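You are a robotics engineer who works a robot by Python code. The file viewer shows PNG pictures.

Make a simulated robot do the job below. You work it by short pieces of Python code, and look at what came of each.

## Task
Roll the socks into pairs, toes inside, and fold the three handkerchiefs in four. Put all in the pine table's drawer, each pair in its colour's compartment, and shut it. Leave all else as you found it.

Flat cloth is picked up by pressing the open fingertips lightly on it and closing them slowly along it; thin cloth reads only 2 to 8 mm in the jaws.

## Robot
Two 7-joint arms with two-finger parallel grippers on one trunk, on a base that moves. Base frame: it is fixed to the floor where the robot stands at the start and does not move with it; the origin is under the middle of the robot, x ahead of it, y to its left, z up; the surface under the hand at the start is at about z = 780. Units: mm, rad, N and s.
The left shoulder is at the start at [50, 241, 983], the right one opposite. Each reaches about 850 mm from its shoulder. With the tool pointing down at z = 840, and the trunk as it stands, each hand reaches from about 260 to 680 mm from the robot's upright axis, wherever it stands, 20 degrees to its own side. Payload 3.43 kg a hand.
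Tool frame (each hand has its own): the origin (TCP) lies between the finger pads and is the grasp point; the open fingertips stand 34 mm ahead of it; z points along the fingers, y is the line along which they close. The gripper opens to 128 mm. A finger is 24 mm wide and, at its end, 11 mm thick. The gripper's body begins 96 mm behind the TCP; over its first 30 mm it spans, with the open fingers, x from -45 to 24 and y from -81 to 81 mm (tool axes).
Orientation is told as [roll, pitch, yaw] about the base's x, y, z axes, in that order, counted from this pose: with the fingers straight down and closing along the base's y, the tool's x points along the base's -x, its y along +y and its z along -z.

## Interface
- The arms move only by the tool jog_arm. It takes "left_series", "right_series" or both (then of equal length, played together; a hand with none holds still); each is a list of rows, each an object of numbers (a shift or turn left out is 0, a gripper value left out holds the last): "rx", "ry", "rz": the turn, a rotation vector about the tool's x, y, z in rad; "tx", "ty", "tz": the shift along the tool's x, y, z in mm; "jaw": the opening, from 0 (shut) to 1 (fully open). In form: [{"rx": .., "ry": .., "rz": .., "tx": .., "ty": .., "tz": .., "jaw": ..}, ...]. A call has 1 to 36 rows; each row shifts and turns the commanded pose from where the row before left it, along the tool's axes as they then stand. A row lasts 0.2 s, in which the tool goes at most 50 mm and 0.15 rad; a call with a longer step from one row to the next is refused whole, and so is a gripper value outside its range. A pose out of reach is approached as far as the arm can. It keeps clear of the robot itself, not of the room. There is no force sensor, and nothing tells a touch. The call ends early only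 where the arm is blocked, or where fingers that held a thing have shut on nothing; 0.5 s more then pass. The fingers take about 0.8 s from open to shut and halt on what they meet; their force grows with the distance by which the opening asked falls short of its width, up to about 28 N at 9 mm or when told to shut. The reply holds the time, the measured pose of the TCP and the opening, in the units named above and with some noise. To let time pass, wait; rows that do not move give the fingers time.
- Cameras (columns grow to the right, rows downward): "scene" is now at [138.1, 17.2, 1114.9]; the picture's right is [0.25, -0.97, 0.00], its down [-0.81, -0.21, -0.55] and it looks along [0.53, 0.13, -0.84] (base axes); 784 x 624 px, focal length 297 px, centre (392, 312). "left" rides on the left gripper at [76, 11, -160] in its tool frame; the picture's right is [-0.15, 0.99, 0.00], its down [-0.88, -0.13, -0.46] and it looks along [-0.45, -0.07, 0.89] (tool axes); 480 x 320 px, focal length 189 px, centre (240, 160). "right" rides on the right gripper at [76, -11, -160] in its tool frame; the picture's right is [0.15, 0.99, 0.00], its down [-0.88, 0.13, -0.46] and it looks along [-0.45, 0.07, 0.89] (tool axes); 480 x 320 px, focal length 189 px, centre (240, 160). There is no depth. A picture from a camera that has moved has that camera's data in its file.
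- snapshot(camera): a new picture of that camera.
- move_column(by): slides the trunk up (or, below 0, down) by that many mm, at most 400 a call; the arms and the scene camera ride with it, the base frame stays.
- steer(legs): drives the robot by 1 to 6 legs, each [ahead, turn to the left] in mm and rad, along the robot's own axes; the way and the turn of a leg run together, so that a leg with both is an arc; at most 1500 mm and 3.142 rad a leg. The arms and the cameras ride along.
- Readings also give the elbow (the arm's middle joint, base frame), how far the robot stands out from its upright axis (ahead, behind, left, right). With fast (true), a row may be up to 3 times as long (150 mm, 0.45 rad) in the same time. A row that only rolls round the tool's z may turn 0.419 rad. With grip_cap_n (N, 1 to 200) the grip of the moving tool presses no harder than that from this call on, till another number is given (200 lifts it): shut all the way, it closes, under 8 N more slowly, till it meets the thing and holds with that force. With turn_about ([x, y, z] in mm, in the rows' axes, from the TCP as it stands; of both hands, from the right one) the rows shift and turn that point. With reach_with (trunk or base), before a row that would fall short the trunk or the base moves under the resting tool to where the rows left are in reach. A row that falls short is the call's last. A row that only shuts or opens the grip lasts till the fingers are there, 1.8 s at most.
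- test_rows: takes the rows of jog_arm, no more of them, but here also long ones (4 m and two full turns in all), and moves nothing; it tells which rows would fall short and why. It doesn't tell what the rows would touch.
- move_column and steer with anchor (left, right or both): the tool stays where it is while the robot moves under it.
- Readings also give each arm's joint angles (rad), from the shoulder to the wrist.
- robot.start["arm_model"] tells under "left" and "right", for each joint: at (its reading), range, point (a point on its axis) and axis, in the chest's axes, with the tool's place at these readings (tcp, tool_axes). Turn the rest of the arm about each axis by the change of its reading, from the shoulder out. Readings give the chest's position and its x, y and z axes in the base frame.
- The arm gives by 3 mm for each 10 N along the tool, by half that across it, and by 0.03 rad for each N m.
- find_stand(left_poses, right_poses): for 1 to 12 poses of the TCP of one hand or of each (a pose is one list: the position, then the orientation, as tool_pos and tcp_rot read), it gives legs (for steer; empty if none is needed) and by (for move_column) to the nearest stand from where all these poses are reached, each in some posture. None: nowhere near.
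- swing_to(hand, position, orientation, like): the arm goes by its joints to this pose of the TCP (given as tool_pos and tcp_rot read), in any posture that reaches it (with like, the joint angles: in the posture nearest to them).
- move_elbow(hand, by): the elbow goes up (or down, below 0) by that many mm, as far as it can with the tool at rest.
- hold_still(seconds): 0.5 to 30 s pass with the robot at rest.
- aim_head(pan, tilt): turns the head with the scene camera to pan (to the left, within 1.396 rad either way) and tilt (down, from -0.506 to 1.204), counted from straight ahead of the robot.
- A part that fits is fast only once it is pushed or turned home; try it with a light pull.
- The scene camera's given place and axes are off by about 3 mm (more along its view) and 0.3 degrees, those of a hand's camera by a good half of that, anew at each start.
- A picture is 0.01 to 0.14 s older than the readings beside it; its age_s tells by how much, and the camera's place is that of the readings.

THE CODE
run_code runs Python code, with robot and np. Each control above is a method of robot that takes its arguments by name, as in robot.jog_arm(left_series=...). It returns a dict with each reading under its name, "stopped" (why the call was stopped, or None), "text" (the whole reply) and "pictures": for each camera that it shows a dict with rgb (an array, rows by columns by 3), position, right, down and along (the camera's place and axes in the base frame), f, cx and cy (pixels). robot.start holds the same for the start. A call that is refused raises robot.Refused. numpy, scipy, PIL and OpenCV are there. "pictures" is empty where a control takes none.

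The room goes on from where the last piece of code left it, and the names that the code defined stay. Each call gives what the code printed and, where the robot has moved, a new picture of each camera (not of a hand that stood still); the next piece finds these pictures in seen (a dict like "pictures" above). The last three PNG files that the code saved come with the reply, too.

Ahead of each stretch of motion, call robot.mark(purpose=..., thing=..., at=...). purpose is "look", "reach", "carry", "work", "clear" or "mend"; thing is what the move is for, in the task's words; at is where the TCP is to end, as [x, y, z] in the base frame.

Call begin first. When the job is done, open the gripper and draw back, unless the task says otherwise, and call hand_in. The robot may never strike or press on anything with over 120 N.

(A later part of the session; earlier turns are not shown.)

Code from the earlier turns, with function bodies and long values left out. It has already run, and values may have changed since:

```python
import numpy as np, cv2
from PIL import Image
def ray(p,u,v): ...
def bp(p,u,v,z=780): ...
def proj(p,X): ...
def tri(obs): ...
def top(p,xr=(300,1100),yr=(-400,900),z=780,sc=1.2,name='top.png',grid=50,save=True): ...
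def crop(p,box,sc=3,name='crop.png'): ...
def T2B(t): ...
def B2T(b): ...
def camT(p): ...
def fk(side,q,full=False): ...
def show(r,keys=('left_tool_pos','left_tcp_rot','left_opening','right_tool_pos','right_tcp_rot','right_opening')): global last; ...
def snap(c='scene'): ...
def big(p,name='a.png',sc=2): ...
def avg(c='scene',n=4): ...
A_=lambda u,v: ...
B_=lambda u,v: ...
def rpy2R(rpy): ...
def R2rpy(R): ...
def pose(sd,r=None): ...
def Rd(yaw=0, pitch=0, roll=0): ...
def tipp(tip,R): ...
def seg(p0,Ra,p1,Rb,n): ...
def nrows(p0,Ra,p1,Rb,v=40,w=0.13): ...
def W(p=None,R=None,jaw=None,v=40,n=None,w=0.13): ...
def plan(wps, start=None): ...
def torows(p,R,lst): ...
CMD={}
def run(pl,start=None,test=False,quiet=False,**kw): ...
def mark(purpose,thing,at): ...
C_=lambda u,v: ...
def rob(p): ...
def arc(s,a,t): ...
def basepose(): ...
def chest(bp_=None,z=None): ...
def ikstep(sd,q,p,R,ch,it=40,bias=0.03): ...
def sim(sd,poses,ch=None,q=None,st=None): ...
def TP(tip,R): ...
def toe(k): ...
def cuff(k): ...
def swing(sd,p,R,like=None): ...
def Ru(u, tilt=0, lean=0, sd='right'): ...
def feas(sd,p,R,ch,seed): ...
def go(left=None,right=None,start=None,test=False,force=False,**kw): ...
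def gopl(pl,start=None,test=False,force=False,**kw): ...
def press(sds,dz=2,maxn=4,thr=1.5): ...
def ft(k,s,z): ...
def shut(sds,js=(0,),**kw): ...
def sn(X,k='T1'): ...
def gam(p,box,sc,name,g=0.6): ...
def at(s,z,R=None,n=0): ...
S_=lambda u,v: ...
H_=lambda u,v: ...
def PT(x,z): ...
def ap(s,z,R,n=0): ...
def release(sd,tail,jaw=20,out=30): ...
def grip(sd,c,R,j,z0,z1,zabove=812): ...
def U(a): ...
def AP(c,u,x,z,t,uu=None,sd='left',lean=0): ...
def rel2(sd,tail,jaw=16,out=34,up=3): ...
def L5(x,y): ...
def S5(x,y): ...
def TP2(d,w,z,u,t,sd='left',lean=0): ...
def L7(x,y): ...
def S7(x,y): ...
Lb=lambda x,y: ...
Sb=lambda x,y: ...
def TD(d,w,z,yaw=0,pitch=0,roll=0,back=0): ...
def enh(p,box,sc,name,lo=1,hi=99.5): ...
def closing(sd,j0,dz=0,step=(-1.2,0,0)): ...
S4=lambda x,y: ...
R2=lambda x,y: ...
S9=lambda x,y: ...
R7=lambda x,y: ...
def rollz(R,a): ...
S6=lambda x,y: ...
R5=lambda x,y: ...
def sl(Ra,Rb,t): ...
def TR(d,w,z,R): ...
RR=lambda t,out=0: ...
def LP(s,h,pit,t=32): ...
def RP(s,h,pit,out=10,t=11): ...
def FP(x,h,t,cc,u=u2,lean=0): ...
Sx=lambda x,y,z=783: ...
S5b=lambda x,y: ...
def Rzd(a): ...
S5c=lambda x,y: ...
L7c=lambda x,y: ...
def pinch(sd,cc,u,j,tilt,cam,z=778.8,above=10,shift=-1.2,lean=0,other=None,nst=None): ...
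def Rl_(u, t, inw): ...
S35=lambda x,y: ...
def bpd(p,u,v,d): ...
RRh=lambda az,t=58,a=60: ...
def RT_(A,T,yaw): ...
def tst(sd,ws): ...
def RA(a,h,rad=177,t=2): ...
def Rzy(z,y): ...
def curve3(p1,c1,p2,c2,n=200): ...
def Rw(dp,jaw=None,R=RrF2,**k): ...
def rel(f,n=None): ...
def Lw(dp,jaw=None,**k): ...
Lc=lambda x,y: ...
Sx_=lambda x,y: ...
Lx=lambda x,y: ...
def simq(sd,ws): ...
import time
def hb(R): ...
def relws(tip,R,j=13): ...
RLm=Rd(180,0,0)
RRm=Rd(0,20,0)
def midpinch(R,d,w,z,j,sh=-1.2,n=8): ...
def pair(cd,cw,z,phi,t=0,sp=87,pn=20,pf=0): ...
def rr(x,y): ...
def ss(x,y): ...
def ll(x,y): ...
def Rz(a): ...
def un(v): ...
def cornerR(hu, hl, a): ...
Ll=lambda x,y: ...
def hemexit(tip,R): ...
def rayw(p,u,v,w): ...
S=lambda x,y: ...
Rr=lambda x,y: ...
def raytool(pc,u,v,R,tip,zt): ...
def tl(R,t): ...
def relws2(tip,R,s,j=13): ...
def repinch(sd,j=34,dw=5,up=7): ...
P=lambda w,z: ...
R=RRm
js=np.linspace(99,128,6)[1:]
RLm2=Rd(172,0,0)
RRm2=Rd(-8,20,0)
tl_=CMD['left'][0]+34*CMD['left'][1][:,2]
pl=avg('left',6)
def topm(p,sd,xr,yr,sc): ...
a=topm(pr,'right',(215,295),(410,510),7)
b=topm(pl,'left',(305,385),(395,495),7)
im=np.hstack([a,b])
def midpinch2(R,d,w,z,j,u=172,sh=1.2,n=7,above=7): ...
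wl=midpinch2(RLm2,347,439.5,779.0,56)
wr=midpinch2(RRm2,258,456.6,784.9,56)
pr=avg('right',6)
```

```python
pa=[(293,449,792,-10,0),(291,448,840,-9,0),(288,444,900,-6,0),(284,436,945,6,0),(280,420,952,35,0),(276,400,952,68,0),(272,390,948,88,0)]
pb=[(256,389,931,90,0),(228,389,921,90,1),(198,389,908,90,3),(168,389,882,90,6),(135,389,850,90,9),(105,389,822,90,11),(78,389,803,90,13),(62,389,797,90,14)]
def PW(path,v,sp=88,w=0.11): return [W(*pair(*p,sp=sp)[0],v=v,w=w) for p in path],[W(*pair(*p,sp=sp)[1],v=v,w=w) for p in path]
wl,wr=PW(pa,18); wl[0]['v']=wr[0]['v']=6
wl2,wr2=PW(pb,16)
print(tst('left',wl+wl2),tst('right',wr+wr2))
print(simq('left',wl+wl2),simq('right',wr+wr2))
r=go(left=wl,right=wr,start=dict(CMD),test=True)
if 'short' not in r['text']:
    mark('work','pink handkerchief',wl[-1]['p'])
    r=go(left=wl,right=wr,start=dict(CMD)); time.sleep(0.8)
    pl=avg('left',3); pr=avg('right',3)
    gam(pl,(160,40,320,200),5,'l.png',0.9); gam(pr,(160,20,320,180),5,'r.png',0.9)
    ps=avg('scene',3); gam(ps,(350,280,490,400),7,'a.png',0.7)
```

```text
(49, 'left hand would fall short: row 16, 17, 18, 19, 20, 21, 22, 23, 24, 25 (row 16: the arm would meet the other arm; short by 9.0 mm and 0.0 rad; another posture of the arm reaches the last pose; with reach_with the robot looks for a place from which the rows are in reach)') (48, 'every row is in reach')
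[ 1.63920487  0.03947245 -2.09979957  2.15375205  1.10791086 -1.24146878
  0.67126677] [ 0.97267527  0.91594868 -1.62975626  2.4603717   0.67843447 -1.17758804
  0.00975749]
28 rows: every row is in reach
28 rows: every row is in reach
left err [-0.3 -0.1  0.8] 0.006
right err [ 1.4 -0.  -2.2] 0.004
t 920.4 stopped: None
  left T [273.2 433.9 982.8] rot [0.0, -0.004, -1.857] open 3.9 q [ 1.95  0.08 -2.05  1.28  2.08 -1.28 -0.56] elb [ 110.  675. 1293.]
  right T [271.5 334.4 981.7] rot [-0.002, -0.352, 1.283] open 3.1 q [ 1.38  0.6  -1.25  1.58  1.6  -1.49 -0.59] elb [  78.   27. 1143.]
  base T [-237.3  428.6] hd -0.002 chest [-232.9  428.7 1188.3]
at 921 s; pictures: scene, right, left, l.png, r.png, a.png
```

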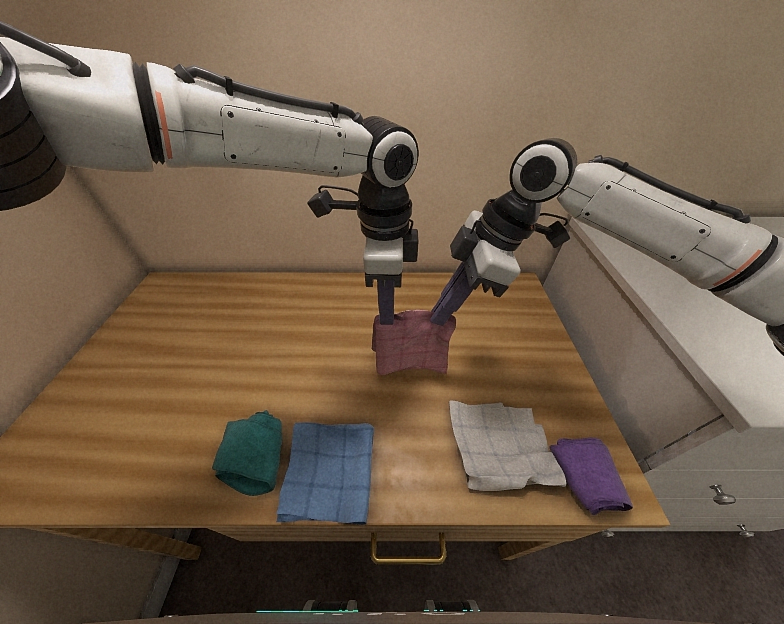

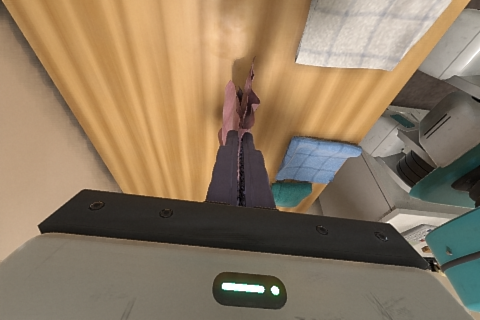

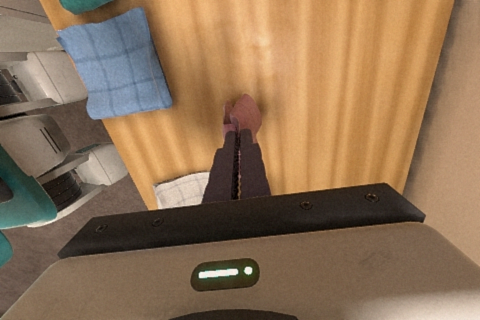

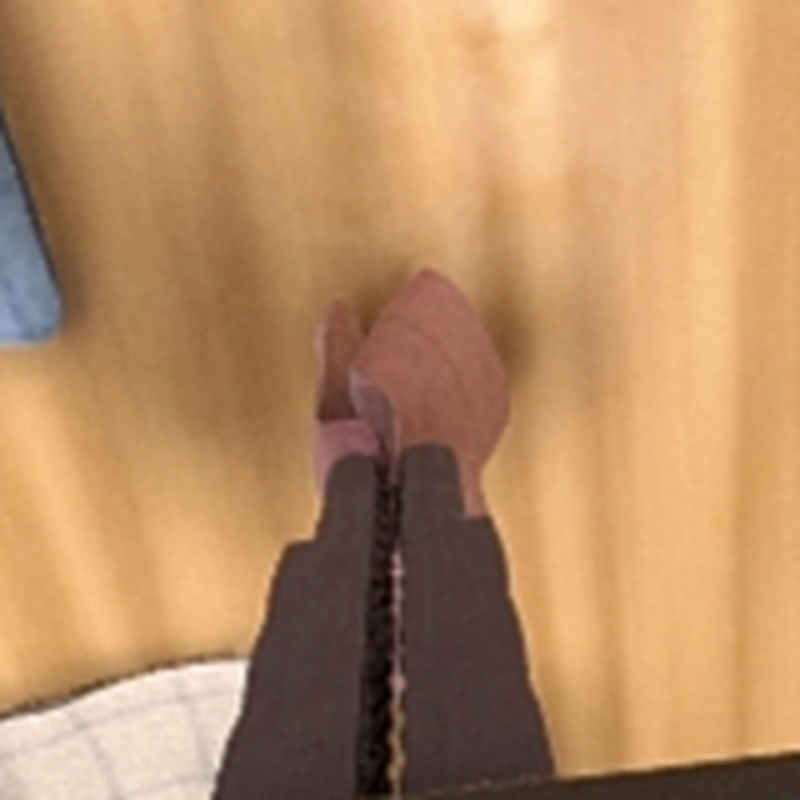

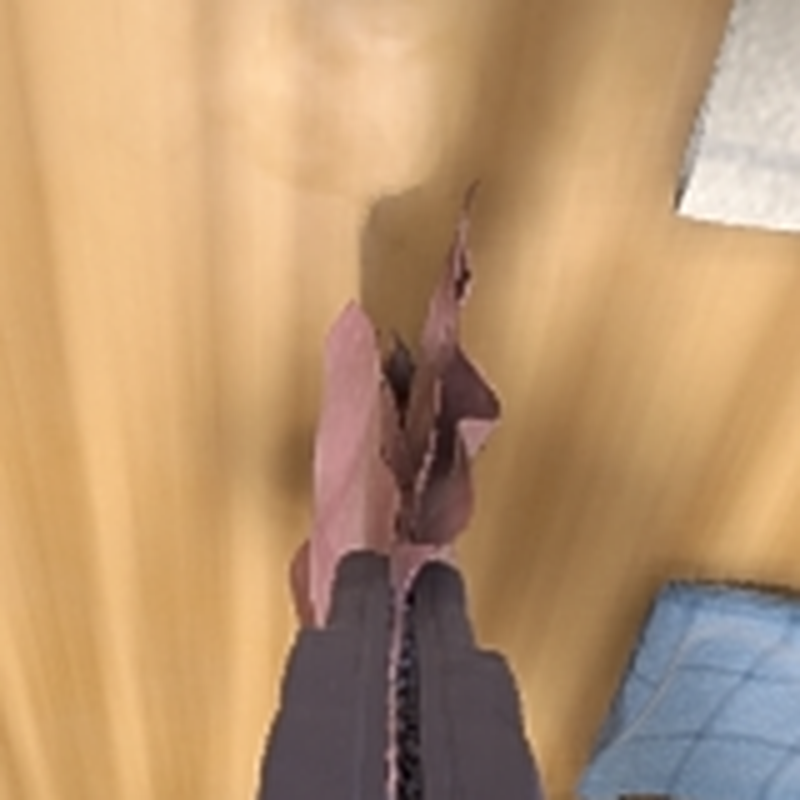

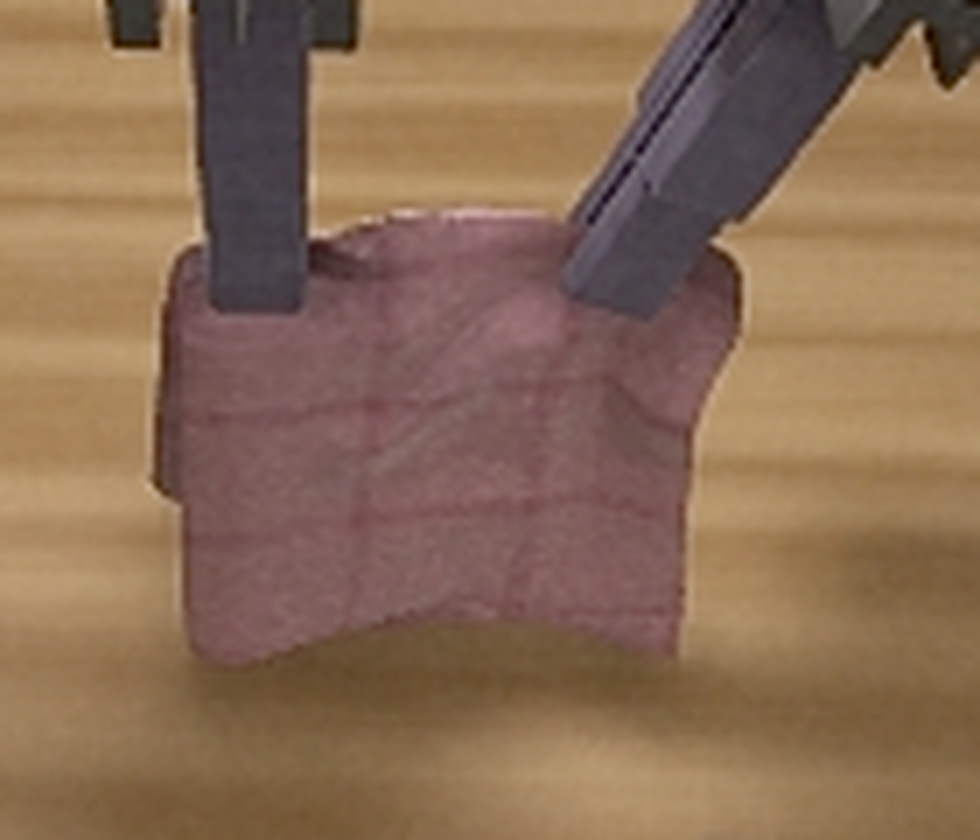

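```python
wl2,wr2=PW(pb,16,sp=92)
r=go(left=wl2,right=wr2,start=dict(CMD),test=True)
if 'short' not in r['text']:
    mark('carry','pink handkerchief',wl2[-1]['p'])
    r=go(left=wl2,right=wr2,start=dict(CMD))
    pl=avg('left',3); pr=avg('right',3)
    big(pl,'l.png',2); big(pr,'r.png',2)
    a=top(pr,(0,240),(260,500),786,2.2,save=False); b=top(pl,(0,240),(260,500),786,2.2,save=False)
    Image.fromarray(np.hstack([a,b])).save('top.png')
```

```text
21 rows: every row is in reach
21 rows: every row is in reach
left err [-0.5 -1.5  1.1] 0.01
right err [ 2.6 -0.9 -2.5] 0.01
t 925.6 stopped: None
  left T [ 53.3 433.5 831.1] rot [0.248, -0.009, -1.824] open 3.9 q [ 1.89 -0.13 -2.26  2.17  1.19 -0.95  0.83] elb [ 112.  613. 1273.]
  right T [ 56.8 330.5 829.5] rot [-0.264, -0.342, 1.412] open 3.1 q [ 0.88  0.93 -1.54  2.45  0.68 -1.19 -0.06] elb [ -29.  -50. 1061.]
  base T [-237.3  428.6] hd -0.002 chest [-233.   428.6 1188.8]
at 926 s; pictures: scene, right, left, l.png, r.png, top.png
```

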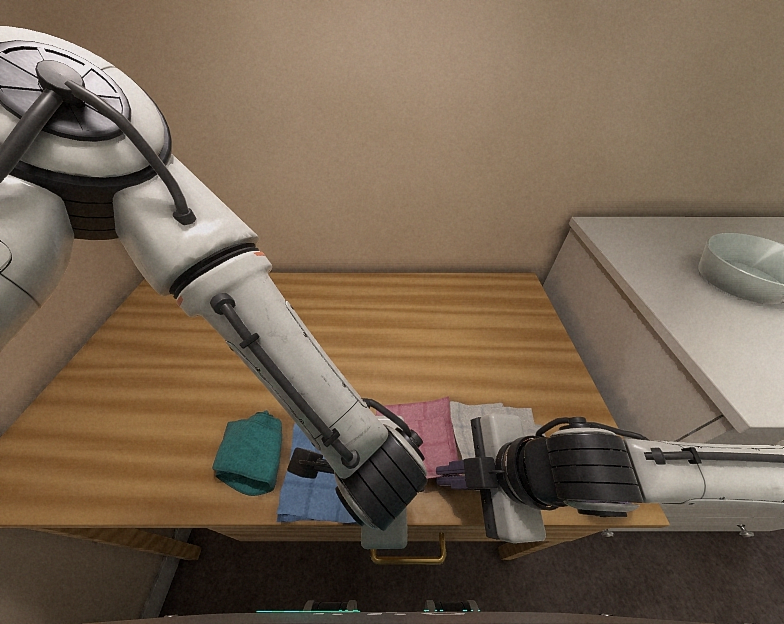

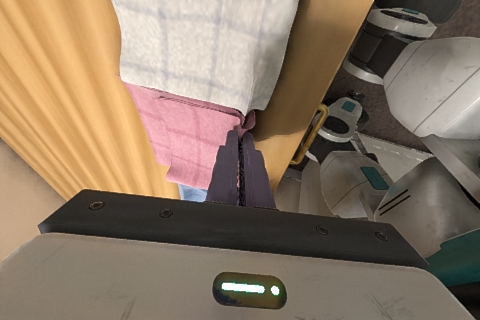

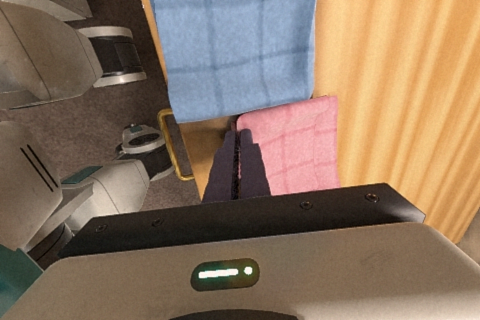

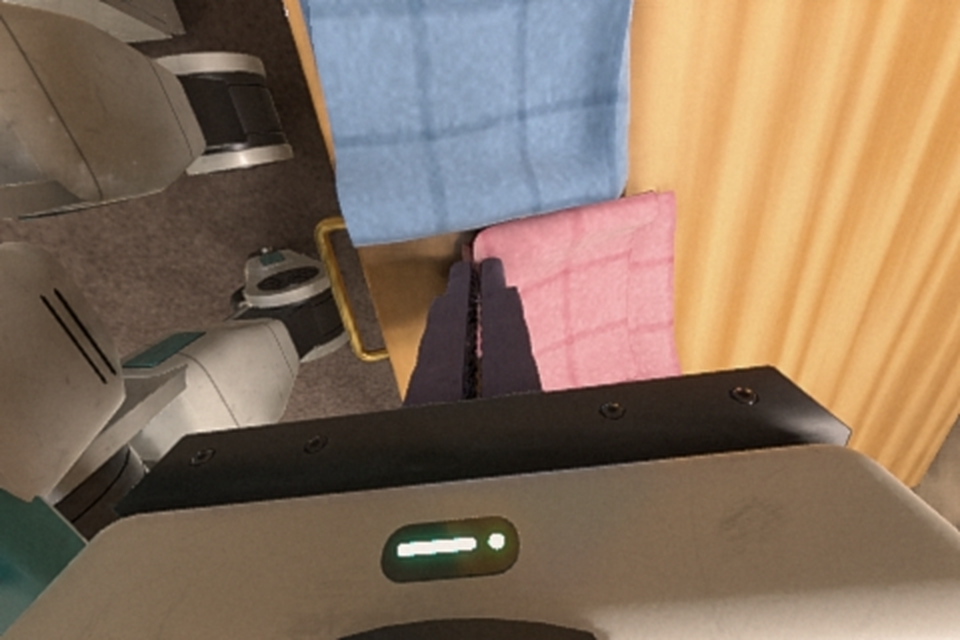

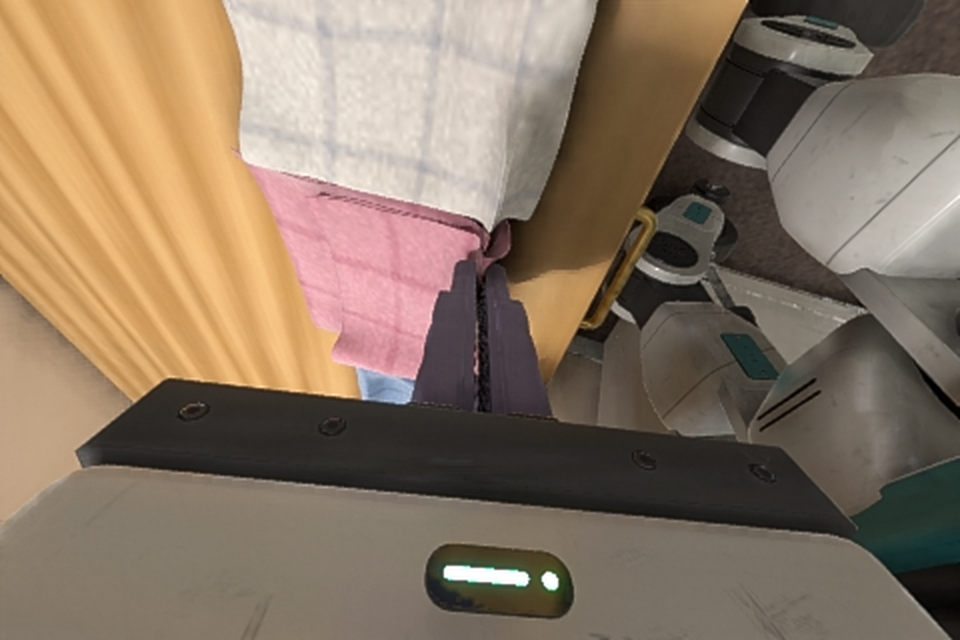

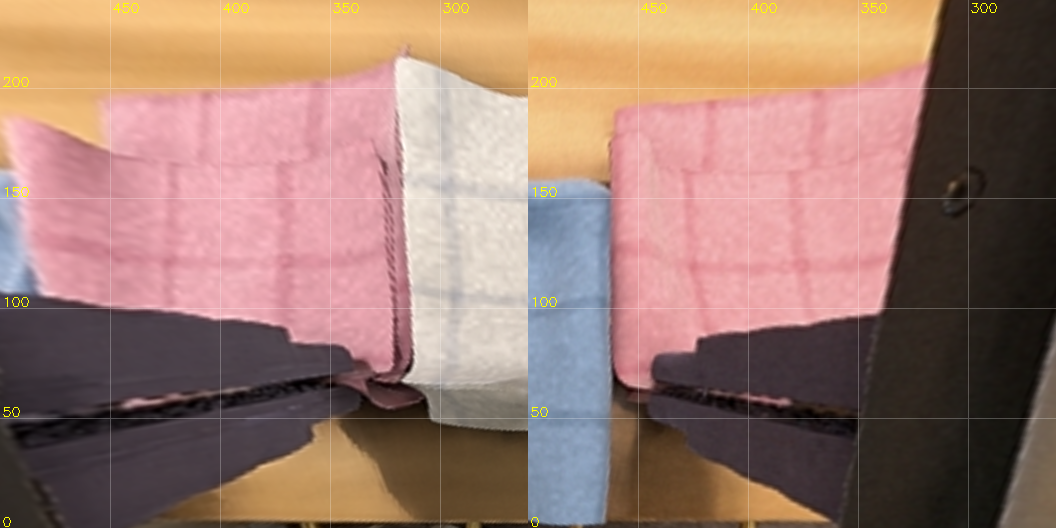

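```python
pc=[(85,389,812,90,12),(130,389,852,90,8),(175,389,890,90,5),(215,389,906,90,5),(240,389,904,90,8)]
wl2,wr2=PW(pc,18,sp=92)
mark('mend','pink handkerchief',wl2[-1]['p'])
r=go(left=wl2,right=wr2,start=dict(CMD)); time.sleep(0.5)
pl=avg('left',4); pr=avg('right',4)
gam(pl,(180,50,340,200),6,'l.png',0.9); gam(pr,(150,20,310,180),6,'r.png',0.9)
ps=avg('scene',3); gam(ps,(350,300,490,420),7,'a.png',0.7)
```

```text
15 rows: every row is in reach
left err [ 0.3 -0.4  0.6] 0.003
right err [ 1.4 -0.1 -1.7] 0.009
t 929.0 stopped: None
  left T [235.6 434.6 938.3] rot [0.138, -0.002, -1.826] open 3.9 q [ 1.97  0.13 -2.11  1.61  1.84 -1.07 -0.22] elb [ 108.  690. 1299.]
  right T [236.9 331.3 937.9] rot [-0.155, -0.347, 1.374] open 3.1 q [ 1.27  0.73 -1.3   1.87  1.42 -1.32 -0.51] elb [  50.   -5. 1122.]
  base T [-237.3  428.6] hd -0.002 chest [-233.   428.6 1188.5]
at 930 s; pictures: scene, right, left, l.png, r.png, a.png
```

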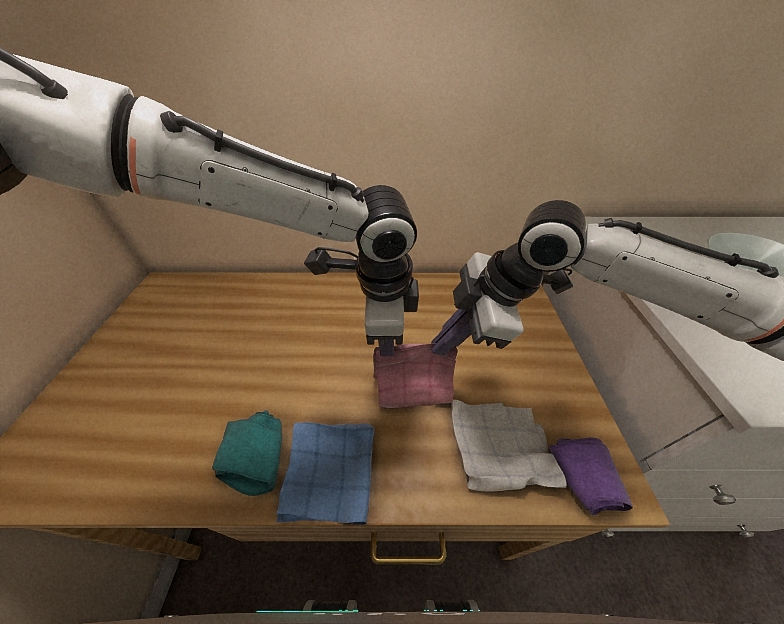

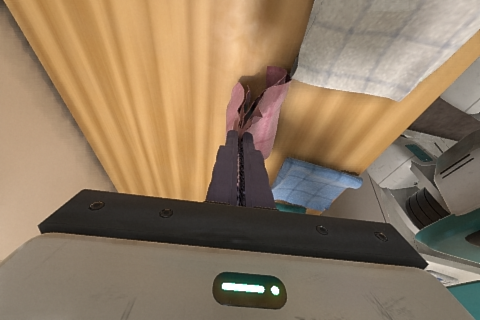

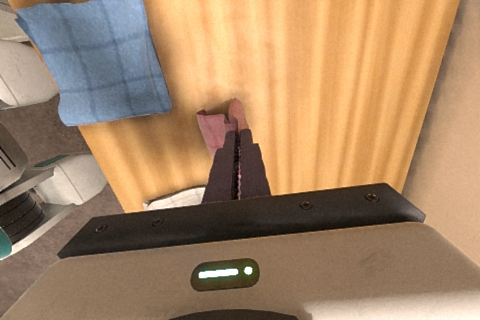

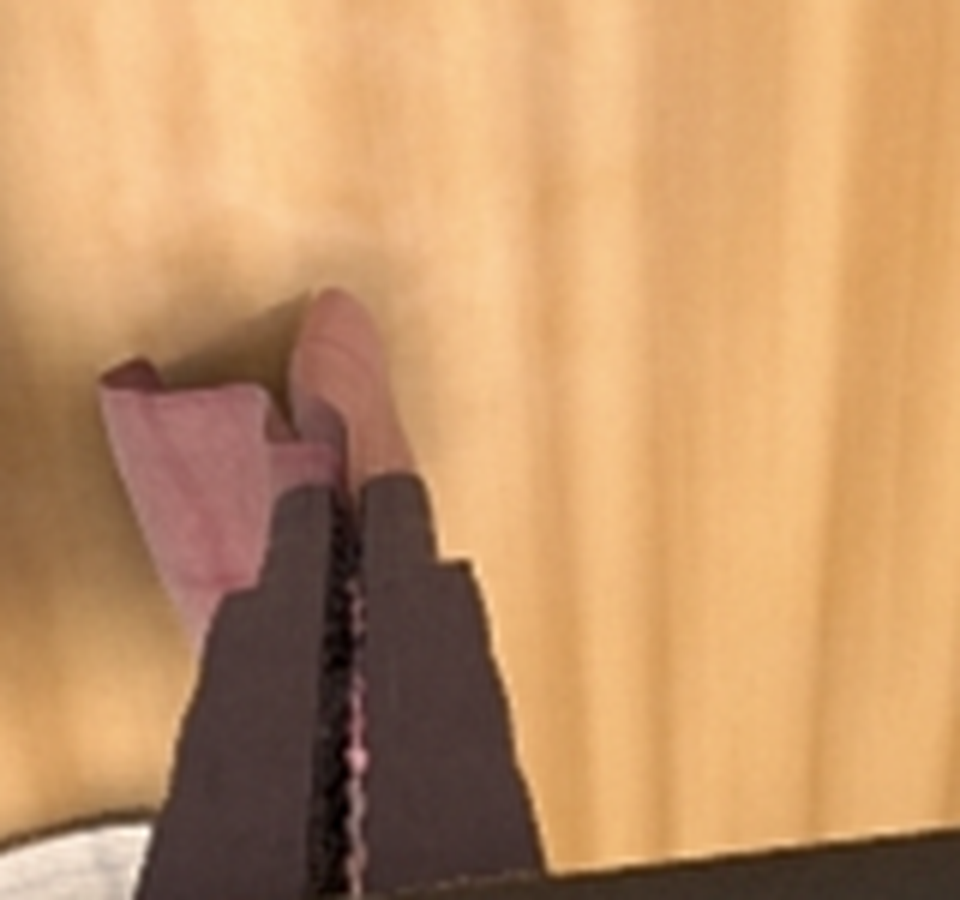

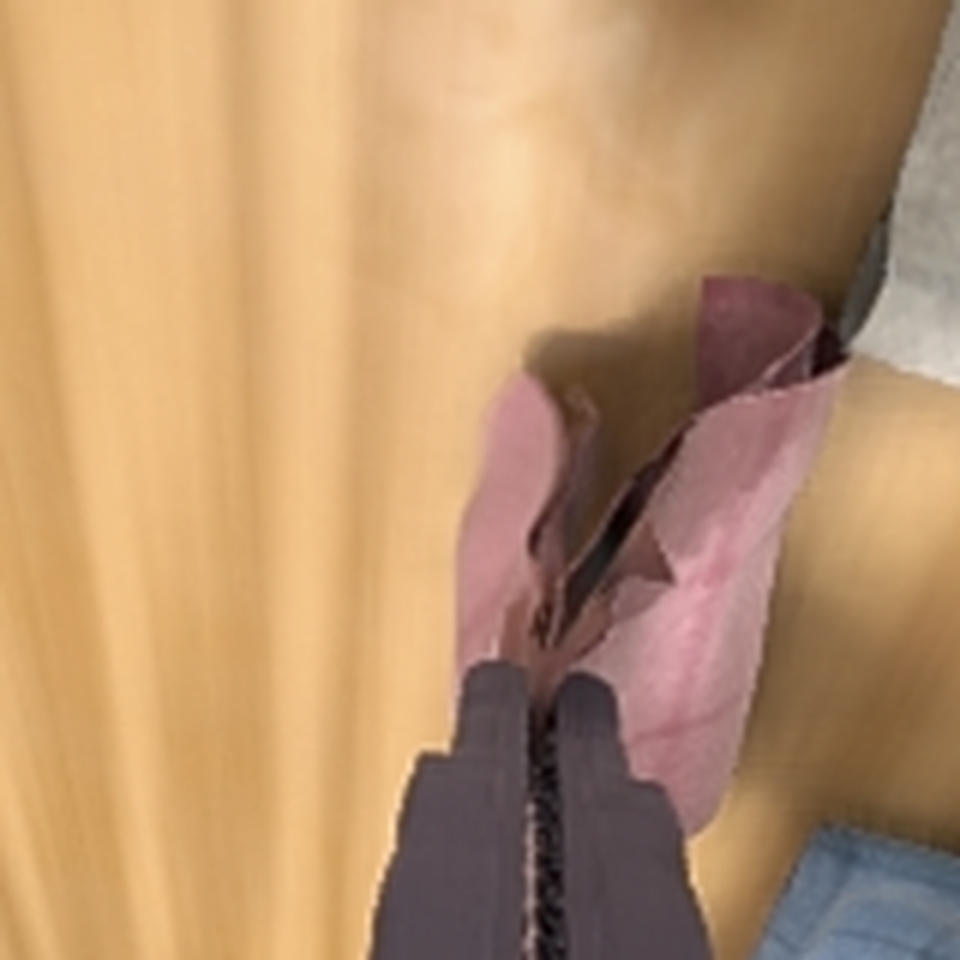

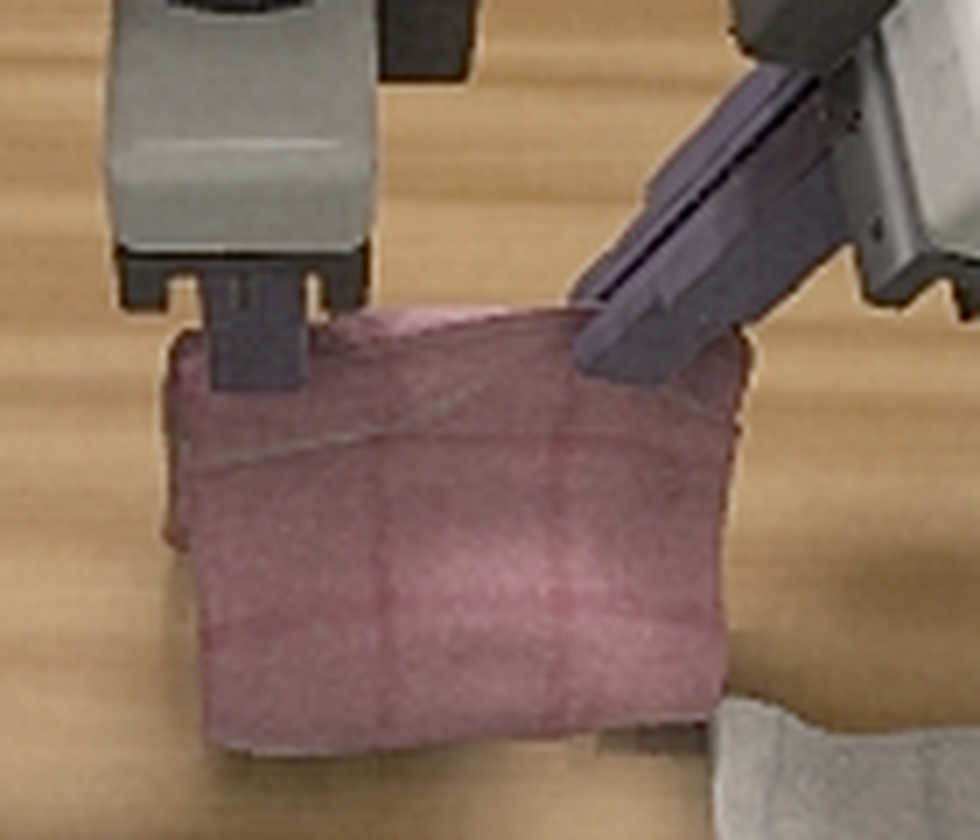

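```python
Rr=lambda x,y:(150+x/6-.5,20+y/6-.5); Ll=lambda x,y:(180+x/6-.5,50+y/6-.5)
print('lower end hem',bp(pr,*Rr(703,277),783),bp(pr,*Rr(697,400),783),'spine',bp(pl,*Ll(165,385),786),bp(pl,*Ll(145,360),783))
print('top end hem',[bp(pr,*Rr(*q),z).round() for q in ((527,370),(580,390)) for z in (795,805)],'spine',[bp(pl,*Ll(330,290),z).round() for z in (790,800)])
print('shadow', bp(pr,*Rr(525,360),781),bp(pl,*Ll(318,290),781))
```

```text
lower end hem [233.05339866 303.79052005 783.        ] [227.32147688 332.42790669 783.        ] spine [204.83159603 447.2931065  786.        ] [200.87642145 454.13730618 783.        ]
top end hem [array([269., 329., 795.]), array([268., 325., 805.]), array([256., 331., 795.]), array([255., 326., 805.])] spine [array([253., 465., 790.]), array([252., 466., 800.])]
shadow [272.12482119 333.48318301 781.        ] [250.15623845 463.99051715 781.        ]
at 930 s; pictures: none, as the robot has not moved
```

```python
pd=[(202,389,903,90,6),(193,389,886,90,6),(176,389,865,90,7),(151,389,842,90,9),(123,389,818,90,11),(97,389,803,90,13),(62,389,797,90,14)]
wl2,wr2=PW(pd,14,sp=92)
mark('mend','pink handkerchief',wl2[-1]['p'])
r=go(left=wl2,right=wr2,start=dict(CMD))
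pl=avg('left',3); pr=avg('right',3)
big(pl,'l.png',2); big(pr,'r.png',2)
a=top(pr,(0,240),(260,500),786,2.2,save=False); b=top(pl,(0,240),(260,500),786,2.2,save=False)
Image.fromarray(np.hstack([a,b])).save('top.png')
```

```text
19 rows: every row is in reach
left err [ 0.2 -1.2  0.7] 0.006
right err [ 2.6 -0.6 -3.2] 0.006
t 934.7 stopped: None
  left T [ 54.  433.8 830.7] rot [0.241, -0.005, -1.825] open 3.9 q [ 1.9  -0.13 -2.27  2.16  1.2  -0.94  0.82] elb [ 111.  612. 1275.]
  right T [ 56.9 330.7 828.8] rot [-0.264, -0.335, 1.405] open 3.1 q [ 0.89  0.92 -1.54  2.45  0.68 -1.2  -0.05] elb [ -27.  -48. 1060.]
  base T [-237.3  428.6] hd -0.002 chest [-232.9  428.7 1188.3]
at 935 s; pictures: scene, right, left, l.png, r.png, top.png
```

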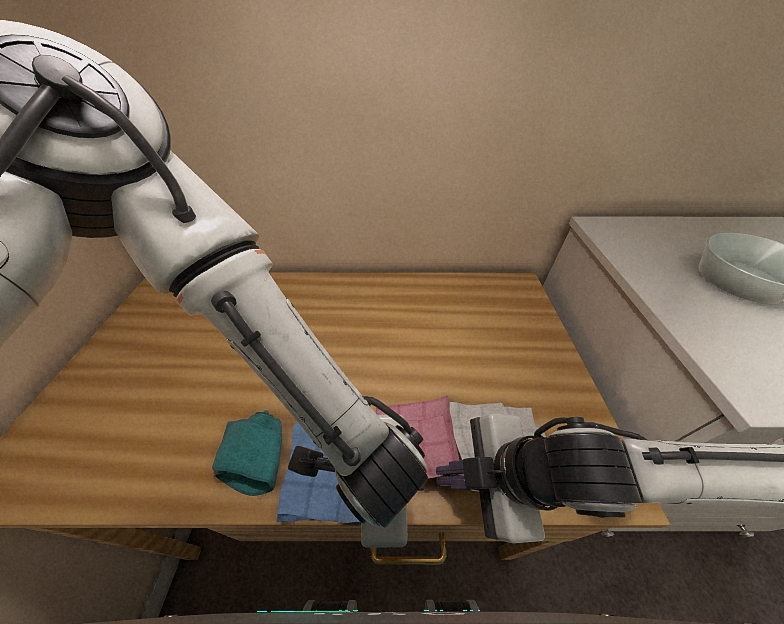

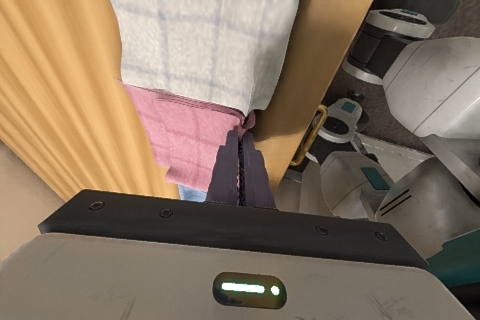

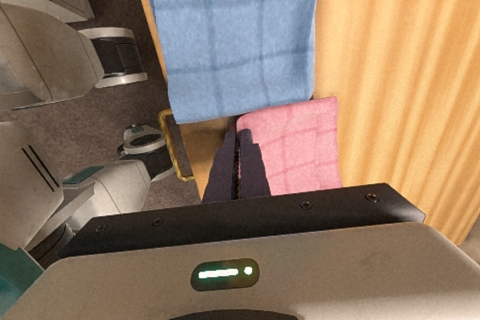

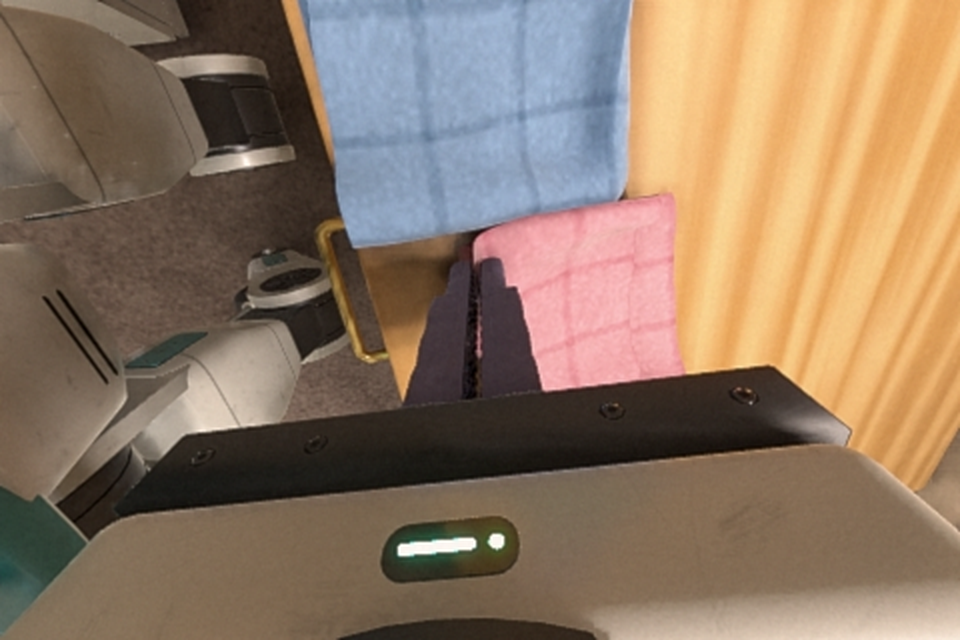

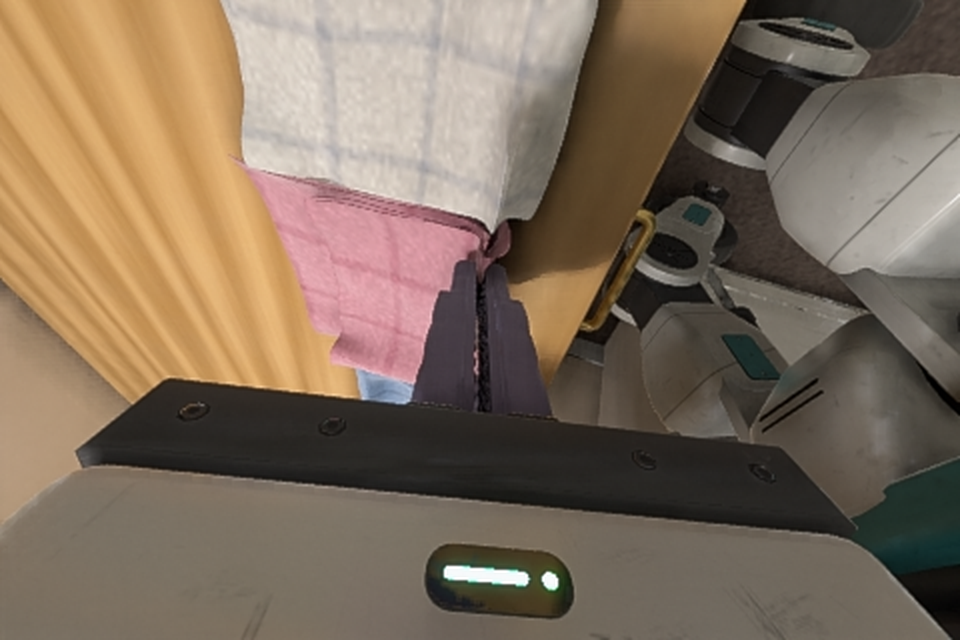

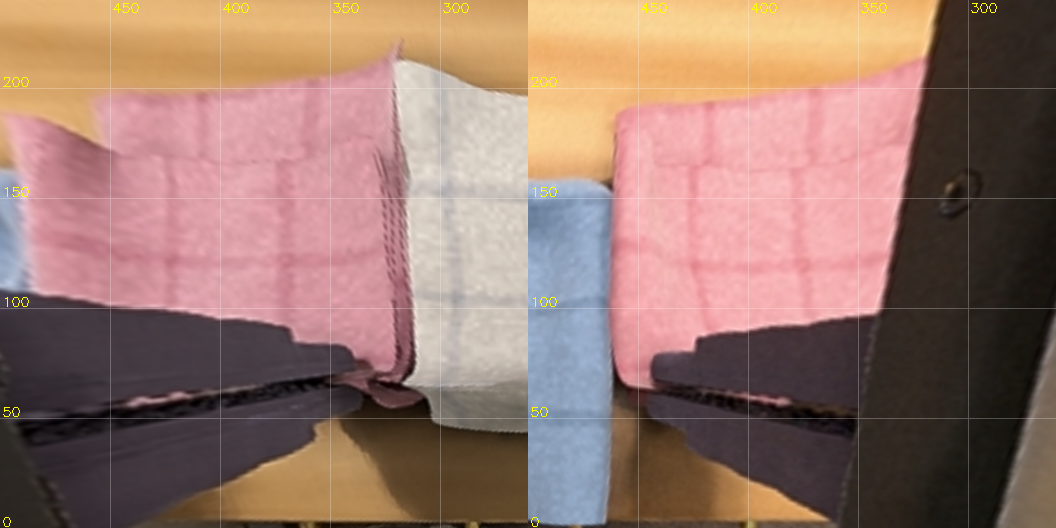

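```python
pe=[(85,389,812,90,12),(130,389,852,90,8),(172,389,890,90,5),(192,389,904,90,5),(190,389,888,90,6),(172,389,865,90,7),(148,389,842,90,9)]
wl2,wr2=PW(pe,16,sp=92)
mark('mend','pink handkerchief',wl2[-1]['p'])
r=go(left=wl2,right=wr2,start=dict(CMD))
pl=avg('left',3); pr=avg('right',3)
gam(pl,(180,50,340,200),6,'l.png',0.9); gam(pr,(150,40,310,200),6,'r.png',0.9)
a=top(pr,(60,300),(260,500),786,2.2,save=False); b=top(pl,(60,300),(260,500),786,2.2,save=False)
Image.fromarray(np.hstack([a,b])).save('top.png')
```

```text
19 rows: every row is in reach
left err [-0.7 -0.8  1.2] 0.005
right err [ 1.7 -0.3 -2.8] 0.01
t 939.2 stopped: None
  left T [141.9 434.2 876.8] rot [0.159, -0.003, -1.824] open 3.9 q [ 1.98  0.05 -2.22  1.94  1.6  -0.89  0.23] elb [ 108.  667. 1300.]
  right T [144.7 331.1 874.8] rot [-0.175, -0.349, 1.379] open 3.1 q [ 1.11  0.86 -1.4   2.19  1.16 -1.21 -0.29] elb [  11.  -35. 1094.]
  base T [-237.3  428.6] hd -0.002 chest [-233.   428.7 1189.1]
at 939 s; pictures: scene, right, left, l.png, r.png, top.png
```

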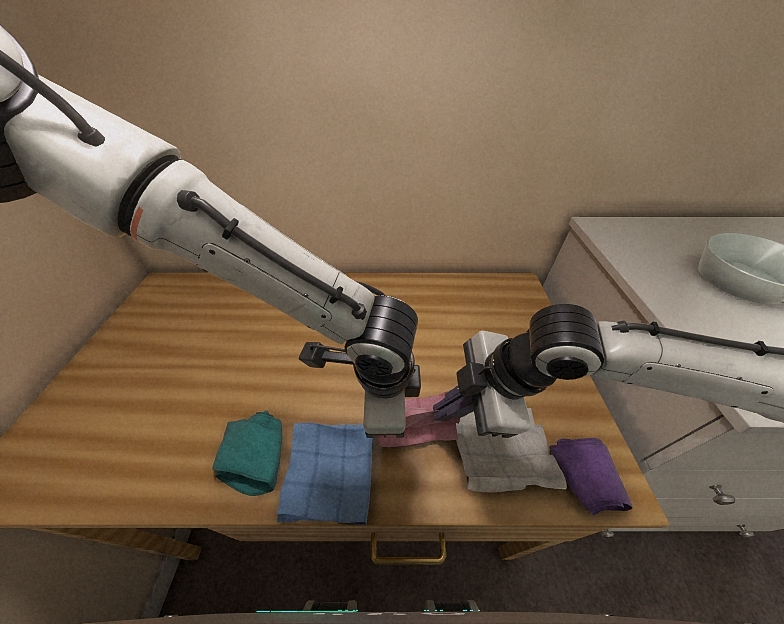

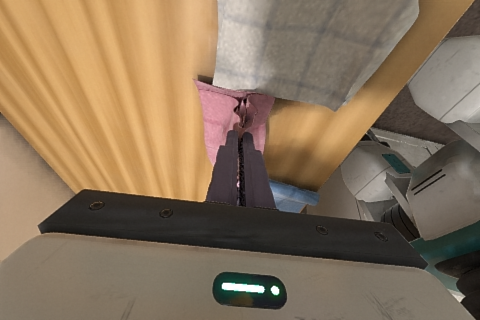

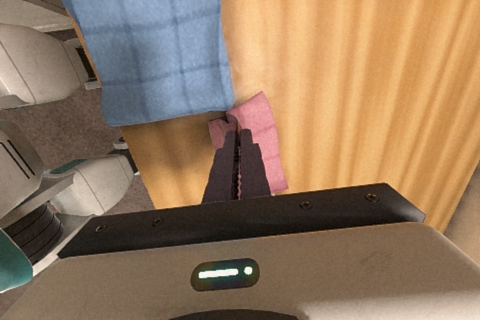

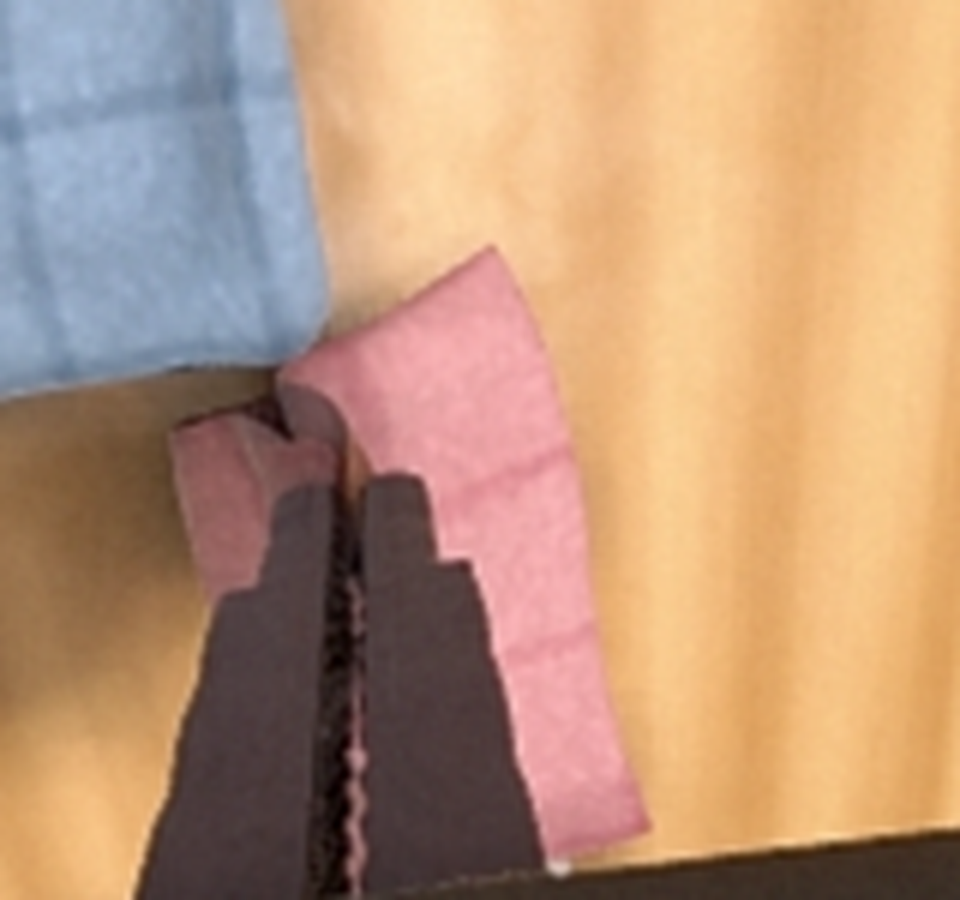

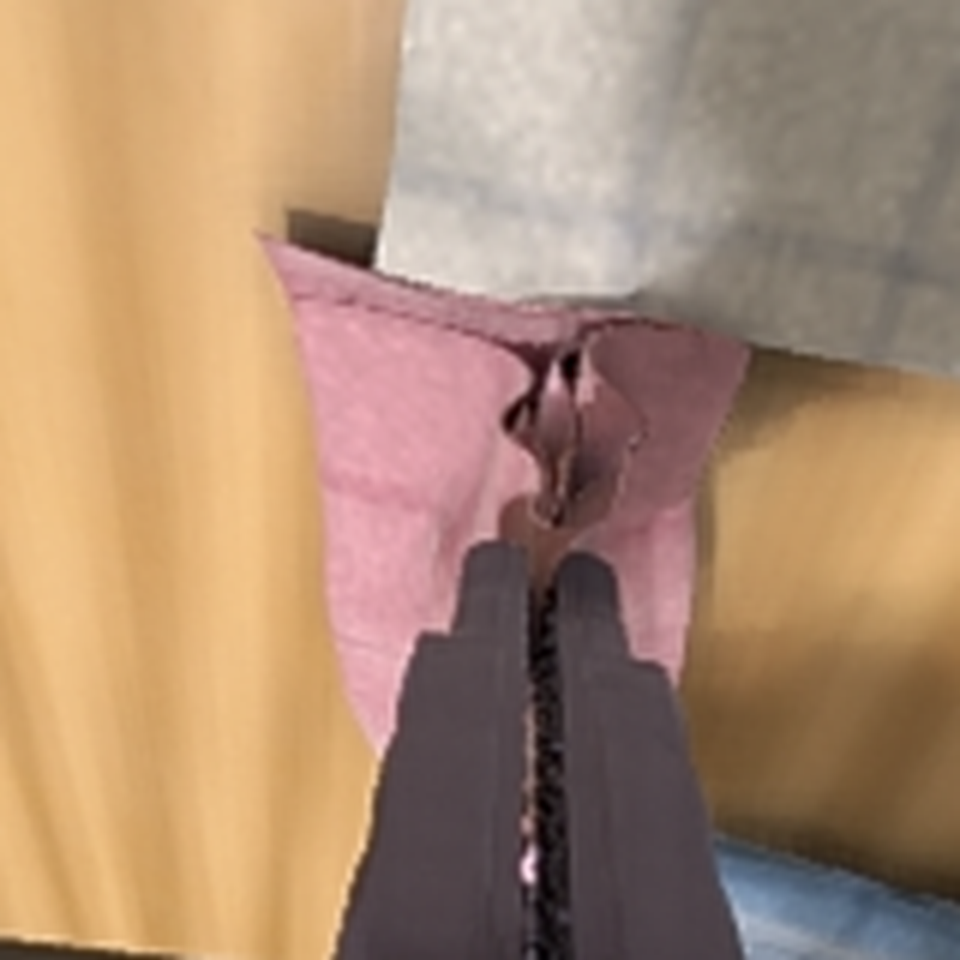

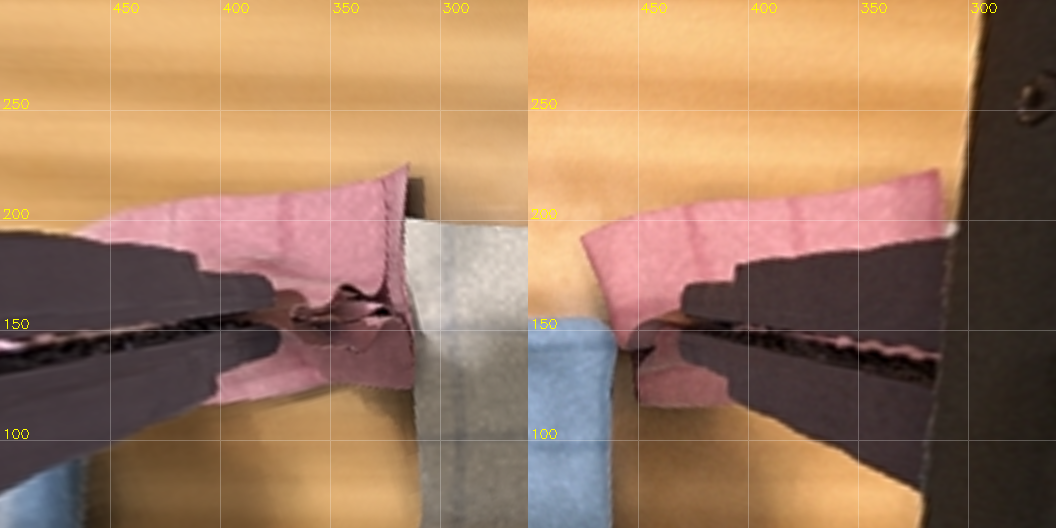

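```python
pf_=[(123,389,820,90,12),(104,389,806,90,16),(96,389,801,90,18)]
wl2,wr2=PW(pf_,12,sp=92)
rl=[((94,389,802,90,18),14),((91,389,803,90,18),26),((87,389,804,90,18),36),((80,389,805,90,17),40),((72,389,808,90,15),40),((66,389,822,90,12),40),((66,389,865,90,8),40)]
wl2+=[W(*pair(*p,sp=92)[0],jaw=j,v=20,n=1) for p,j in rl]; wr2+=[W(*pair(*p,sp=92)[1],jaw=j,v=20,n=1) for p,j in rl]
mark('carry','pink handkerchief',wl2[2]['p'])
r=go(left=wl2,right=wr2,start=dict(CMD))
pl=avg('left',3); pr=avg('right',3)
big(pl,'l.png',2); big(pr,'r.png',2)
a=top(pr,(0,240),(260,500),788,2.2,save=False); b=top(pl,(0,240),(260,500),788,2.2,save=False)
Image.fromarray(np.hstack([a,b])).save('top.png')
```

```text
16 rows: every row is in reach
left err [0.4 0.1 0.5] 0.004
right err [ 1.7 -1.7 -3.6] 0.013
t 943.4 stopped: None
  left T [ 61.7 435.1 899.2] rot [0.141, -0.002, -1.824] open 40.1 q [ 2.04  0.03 -2.12  2.17  1.56 -0.96  0.49] elb [ 100.  660. 1318.]
  right T [ 63.3 329.7 897. ] rot [-0.161, -0.349, 1.374] open 40.5 q [ 1.08  0.93 -1.4   2.49  1.09 -1.3  -0.08] elb [  -5.  -50. 1097.]
  base T [-237.3  428.6] hd -0.002 chest [-233.   428.7 1188.5]
at 943 s; pictures: scene, right, left, l.png, r.png, top.png
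```

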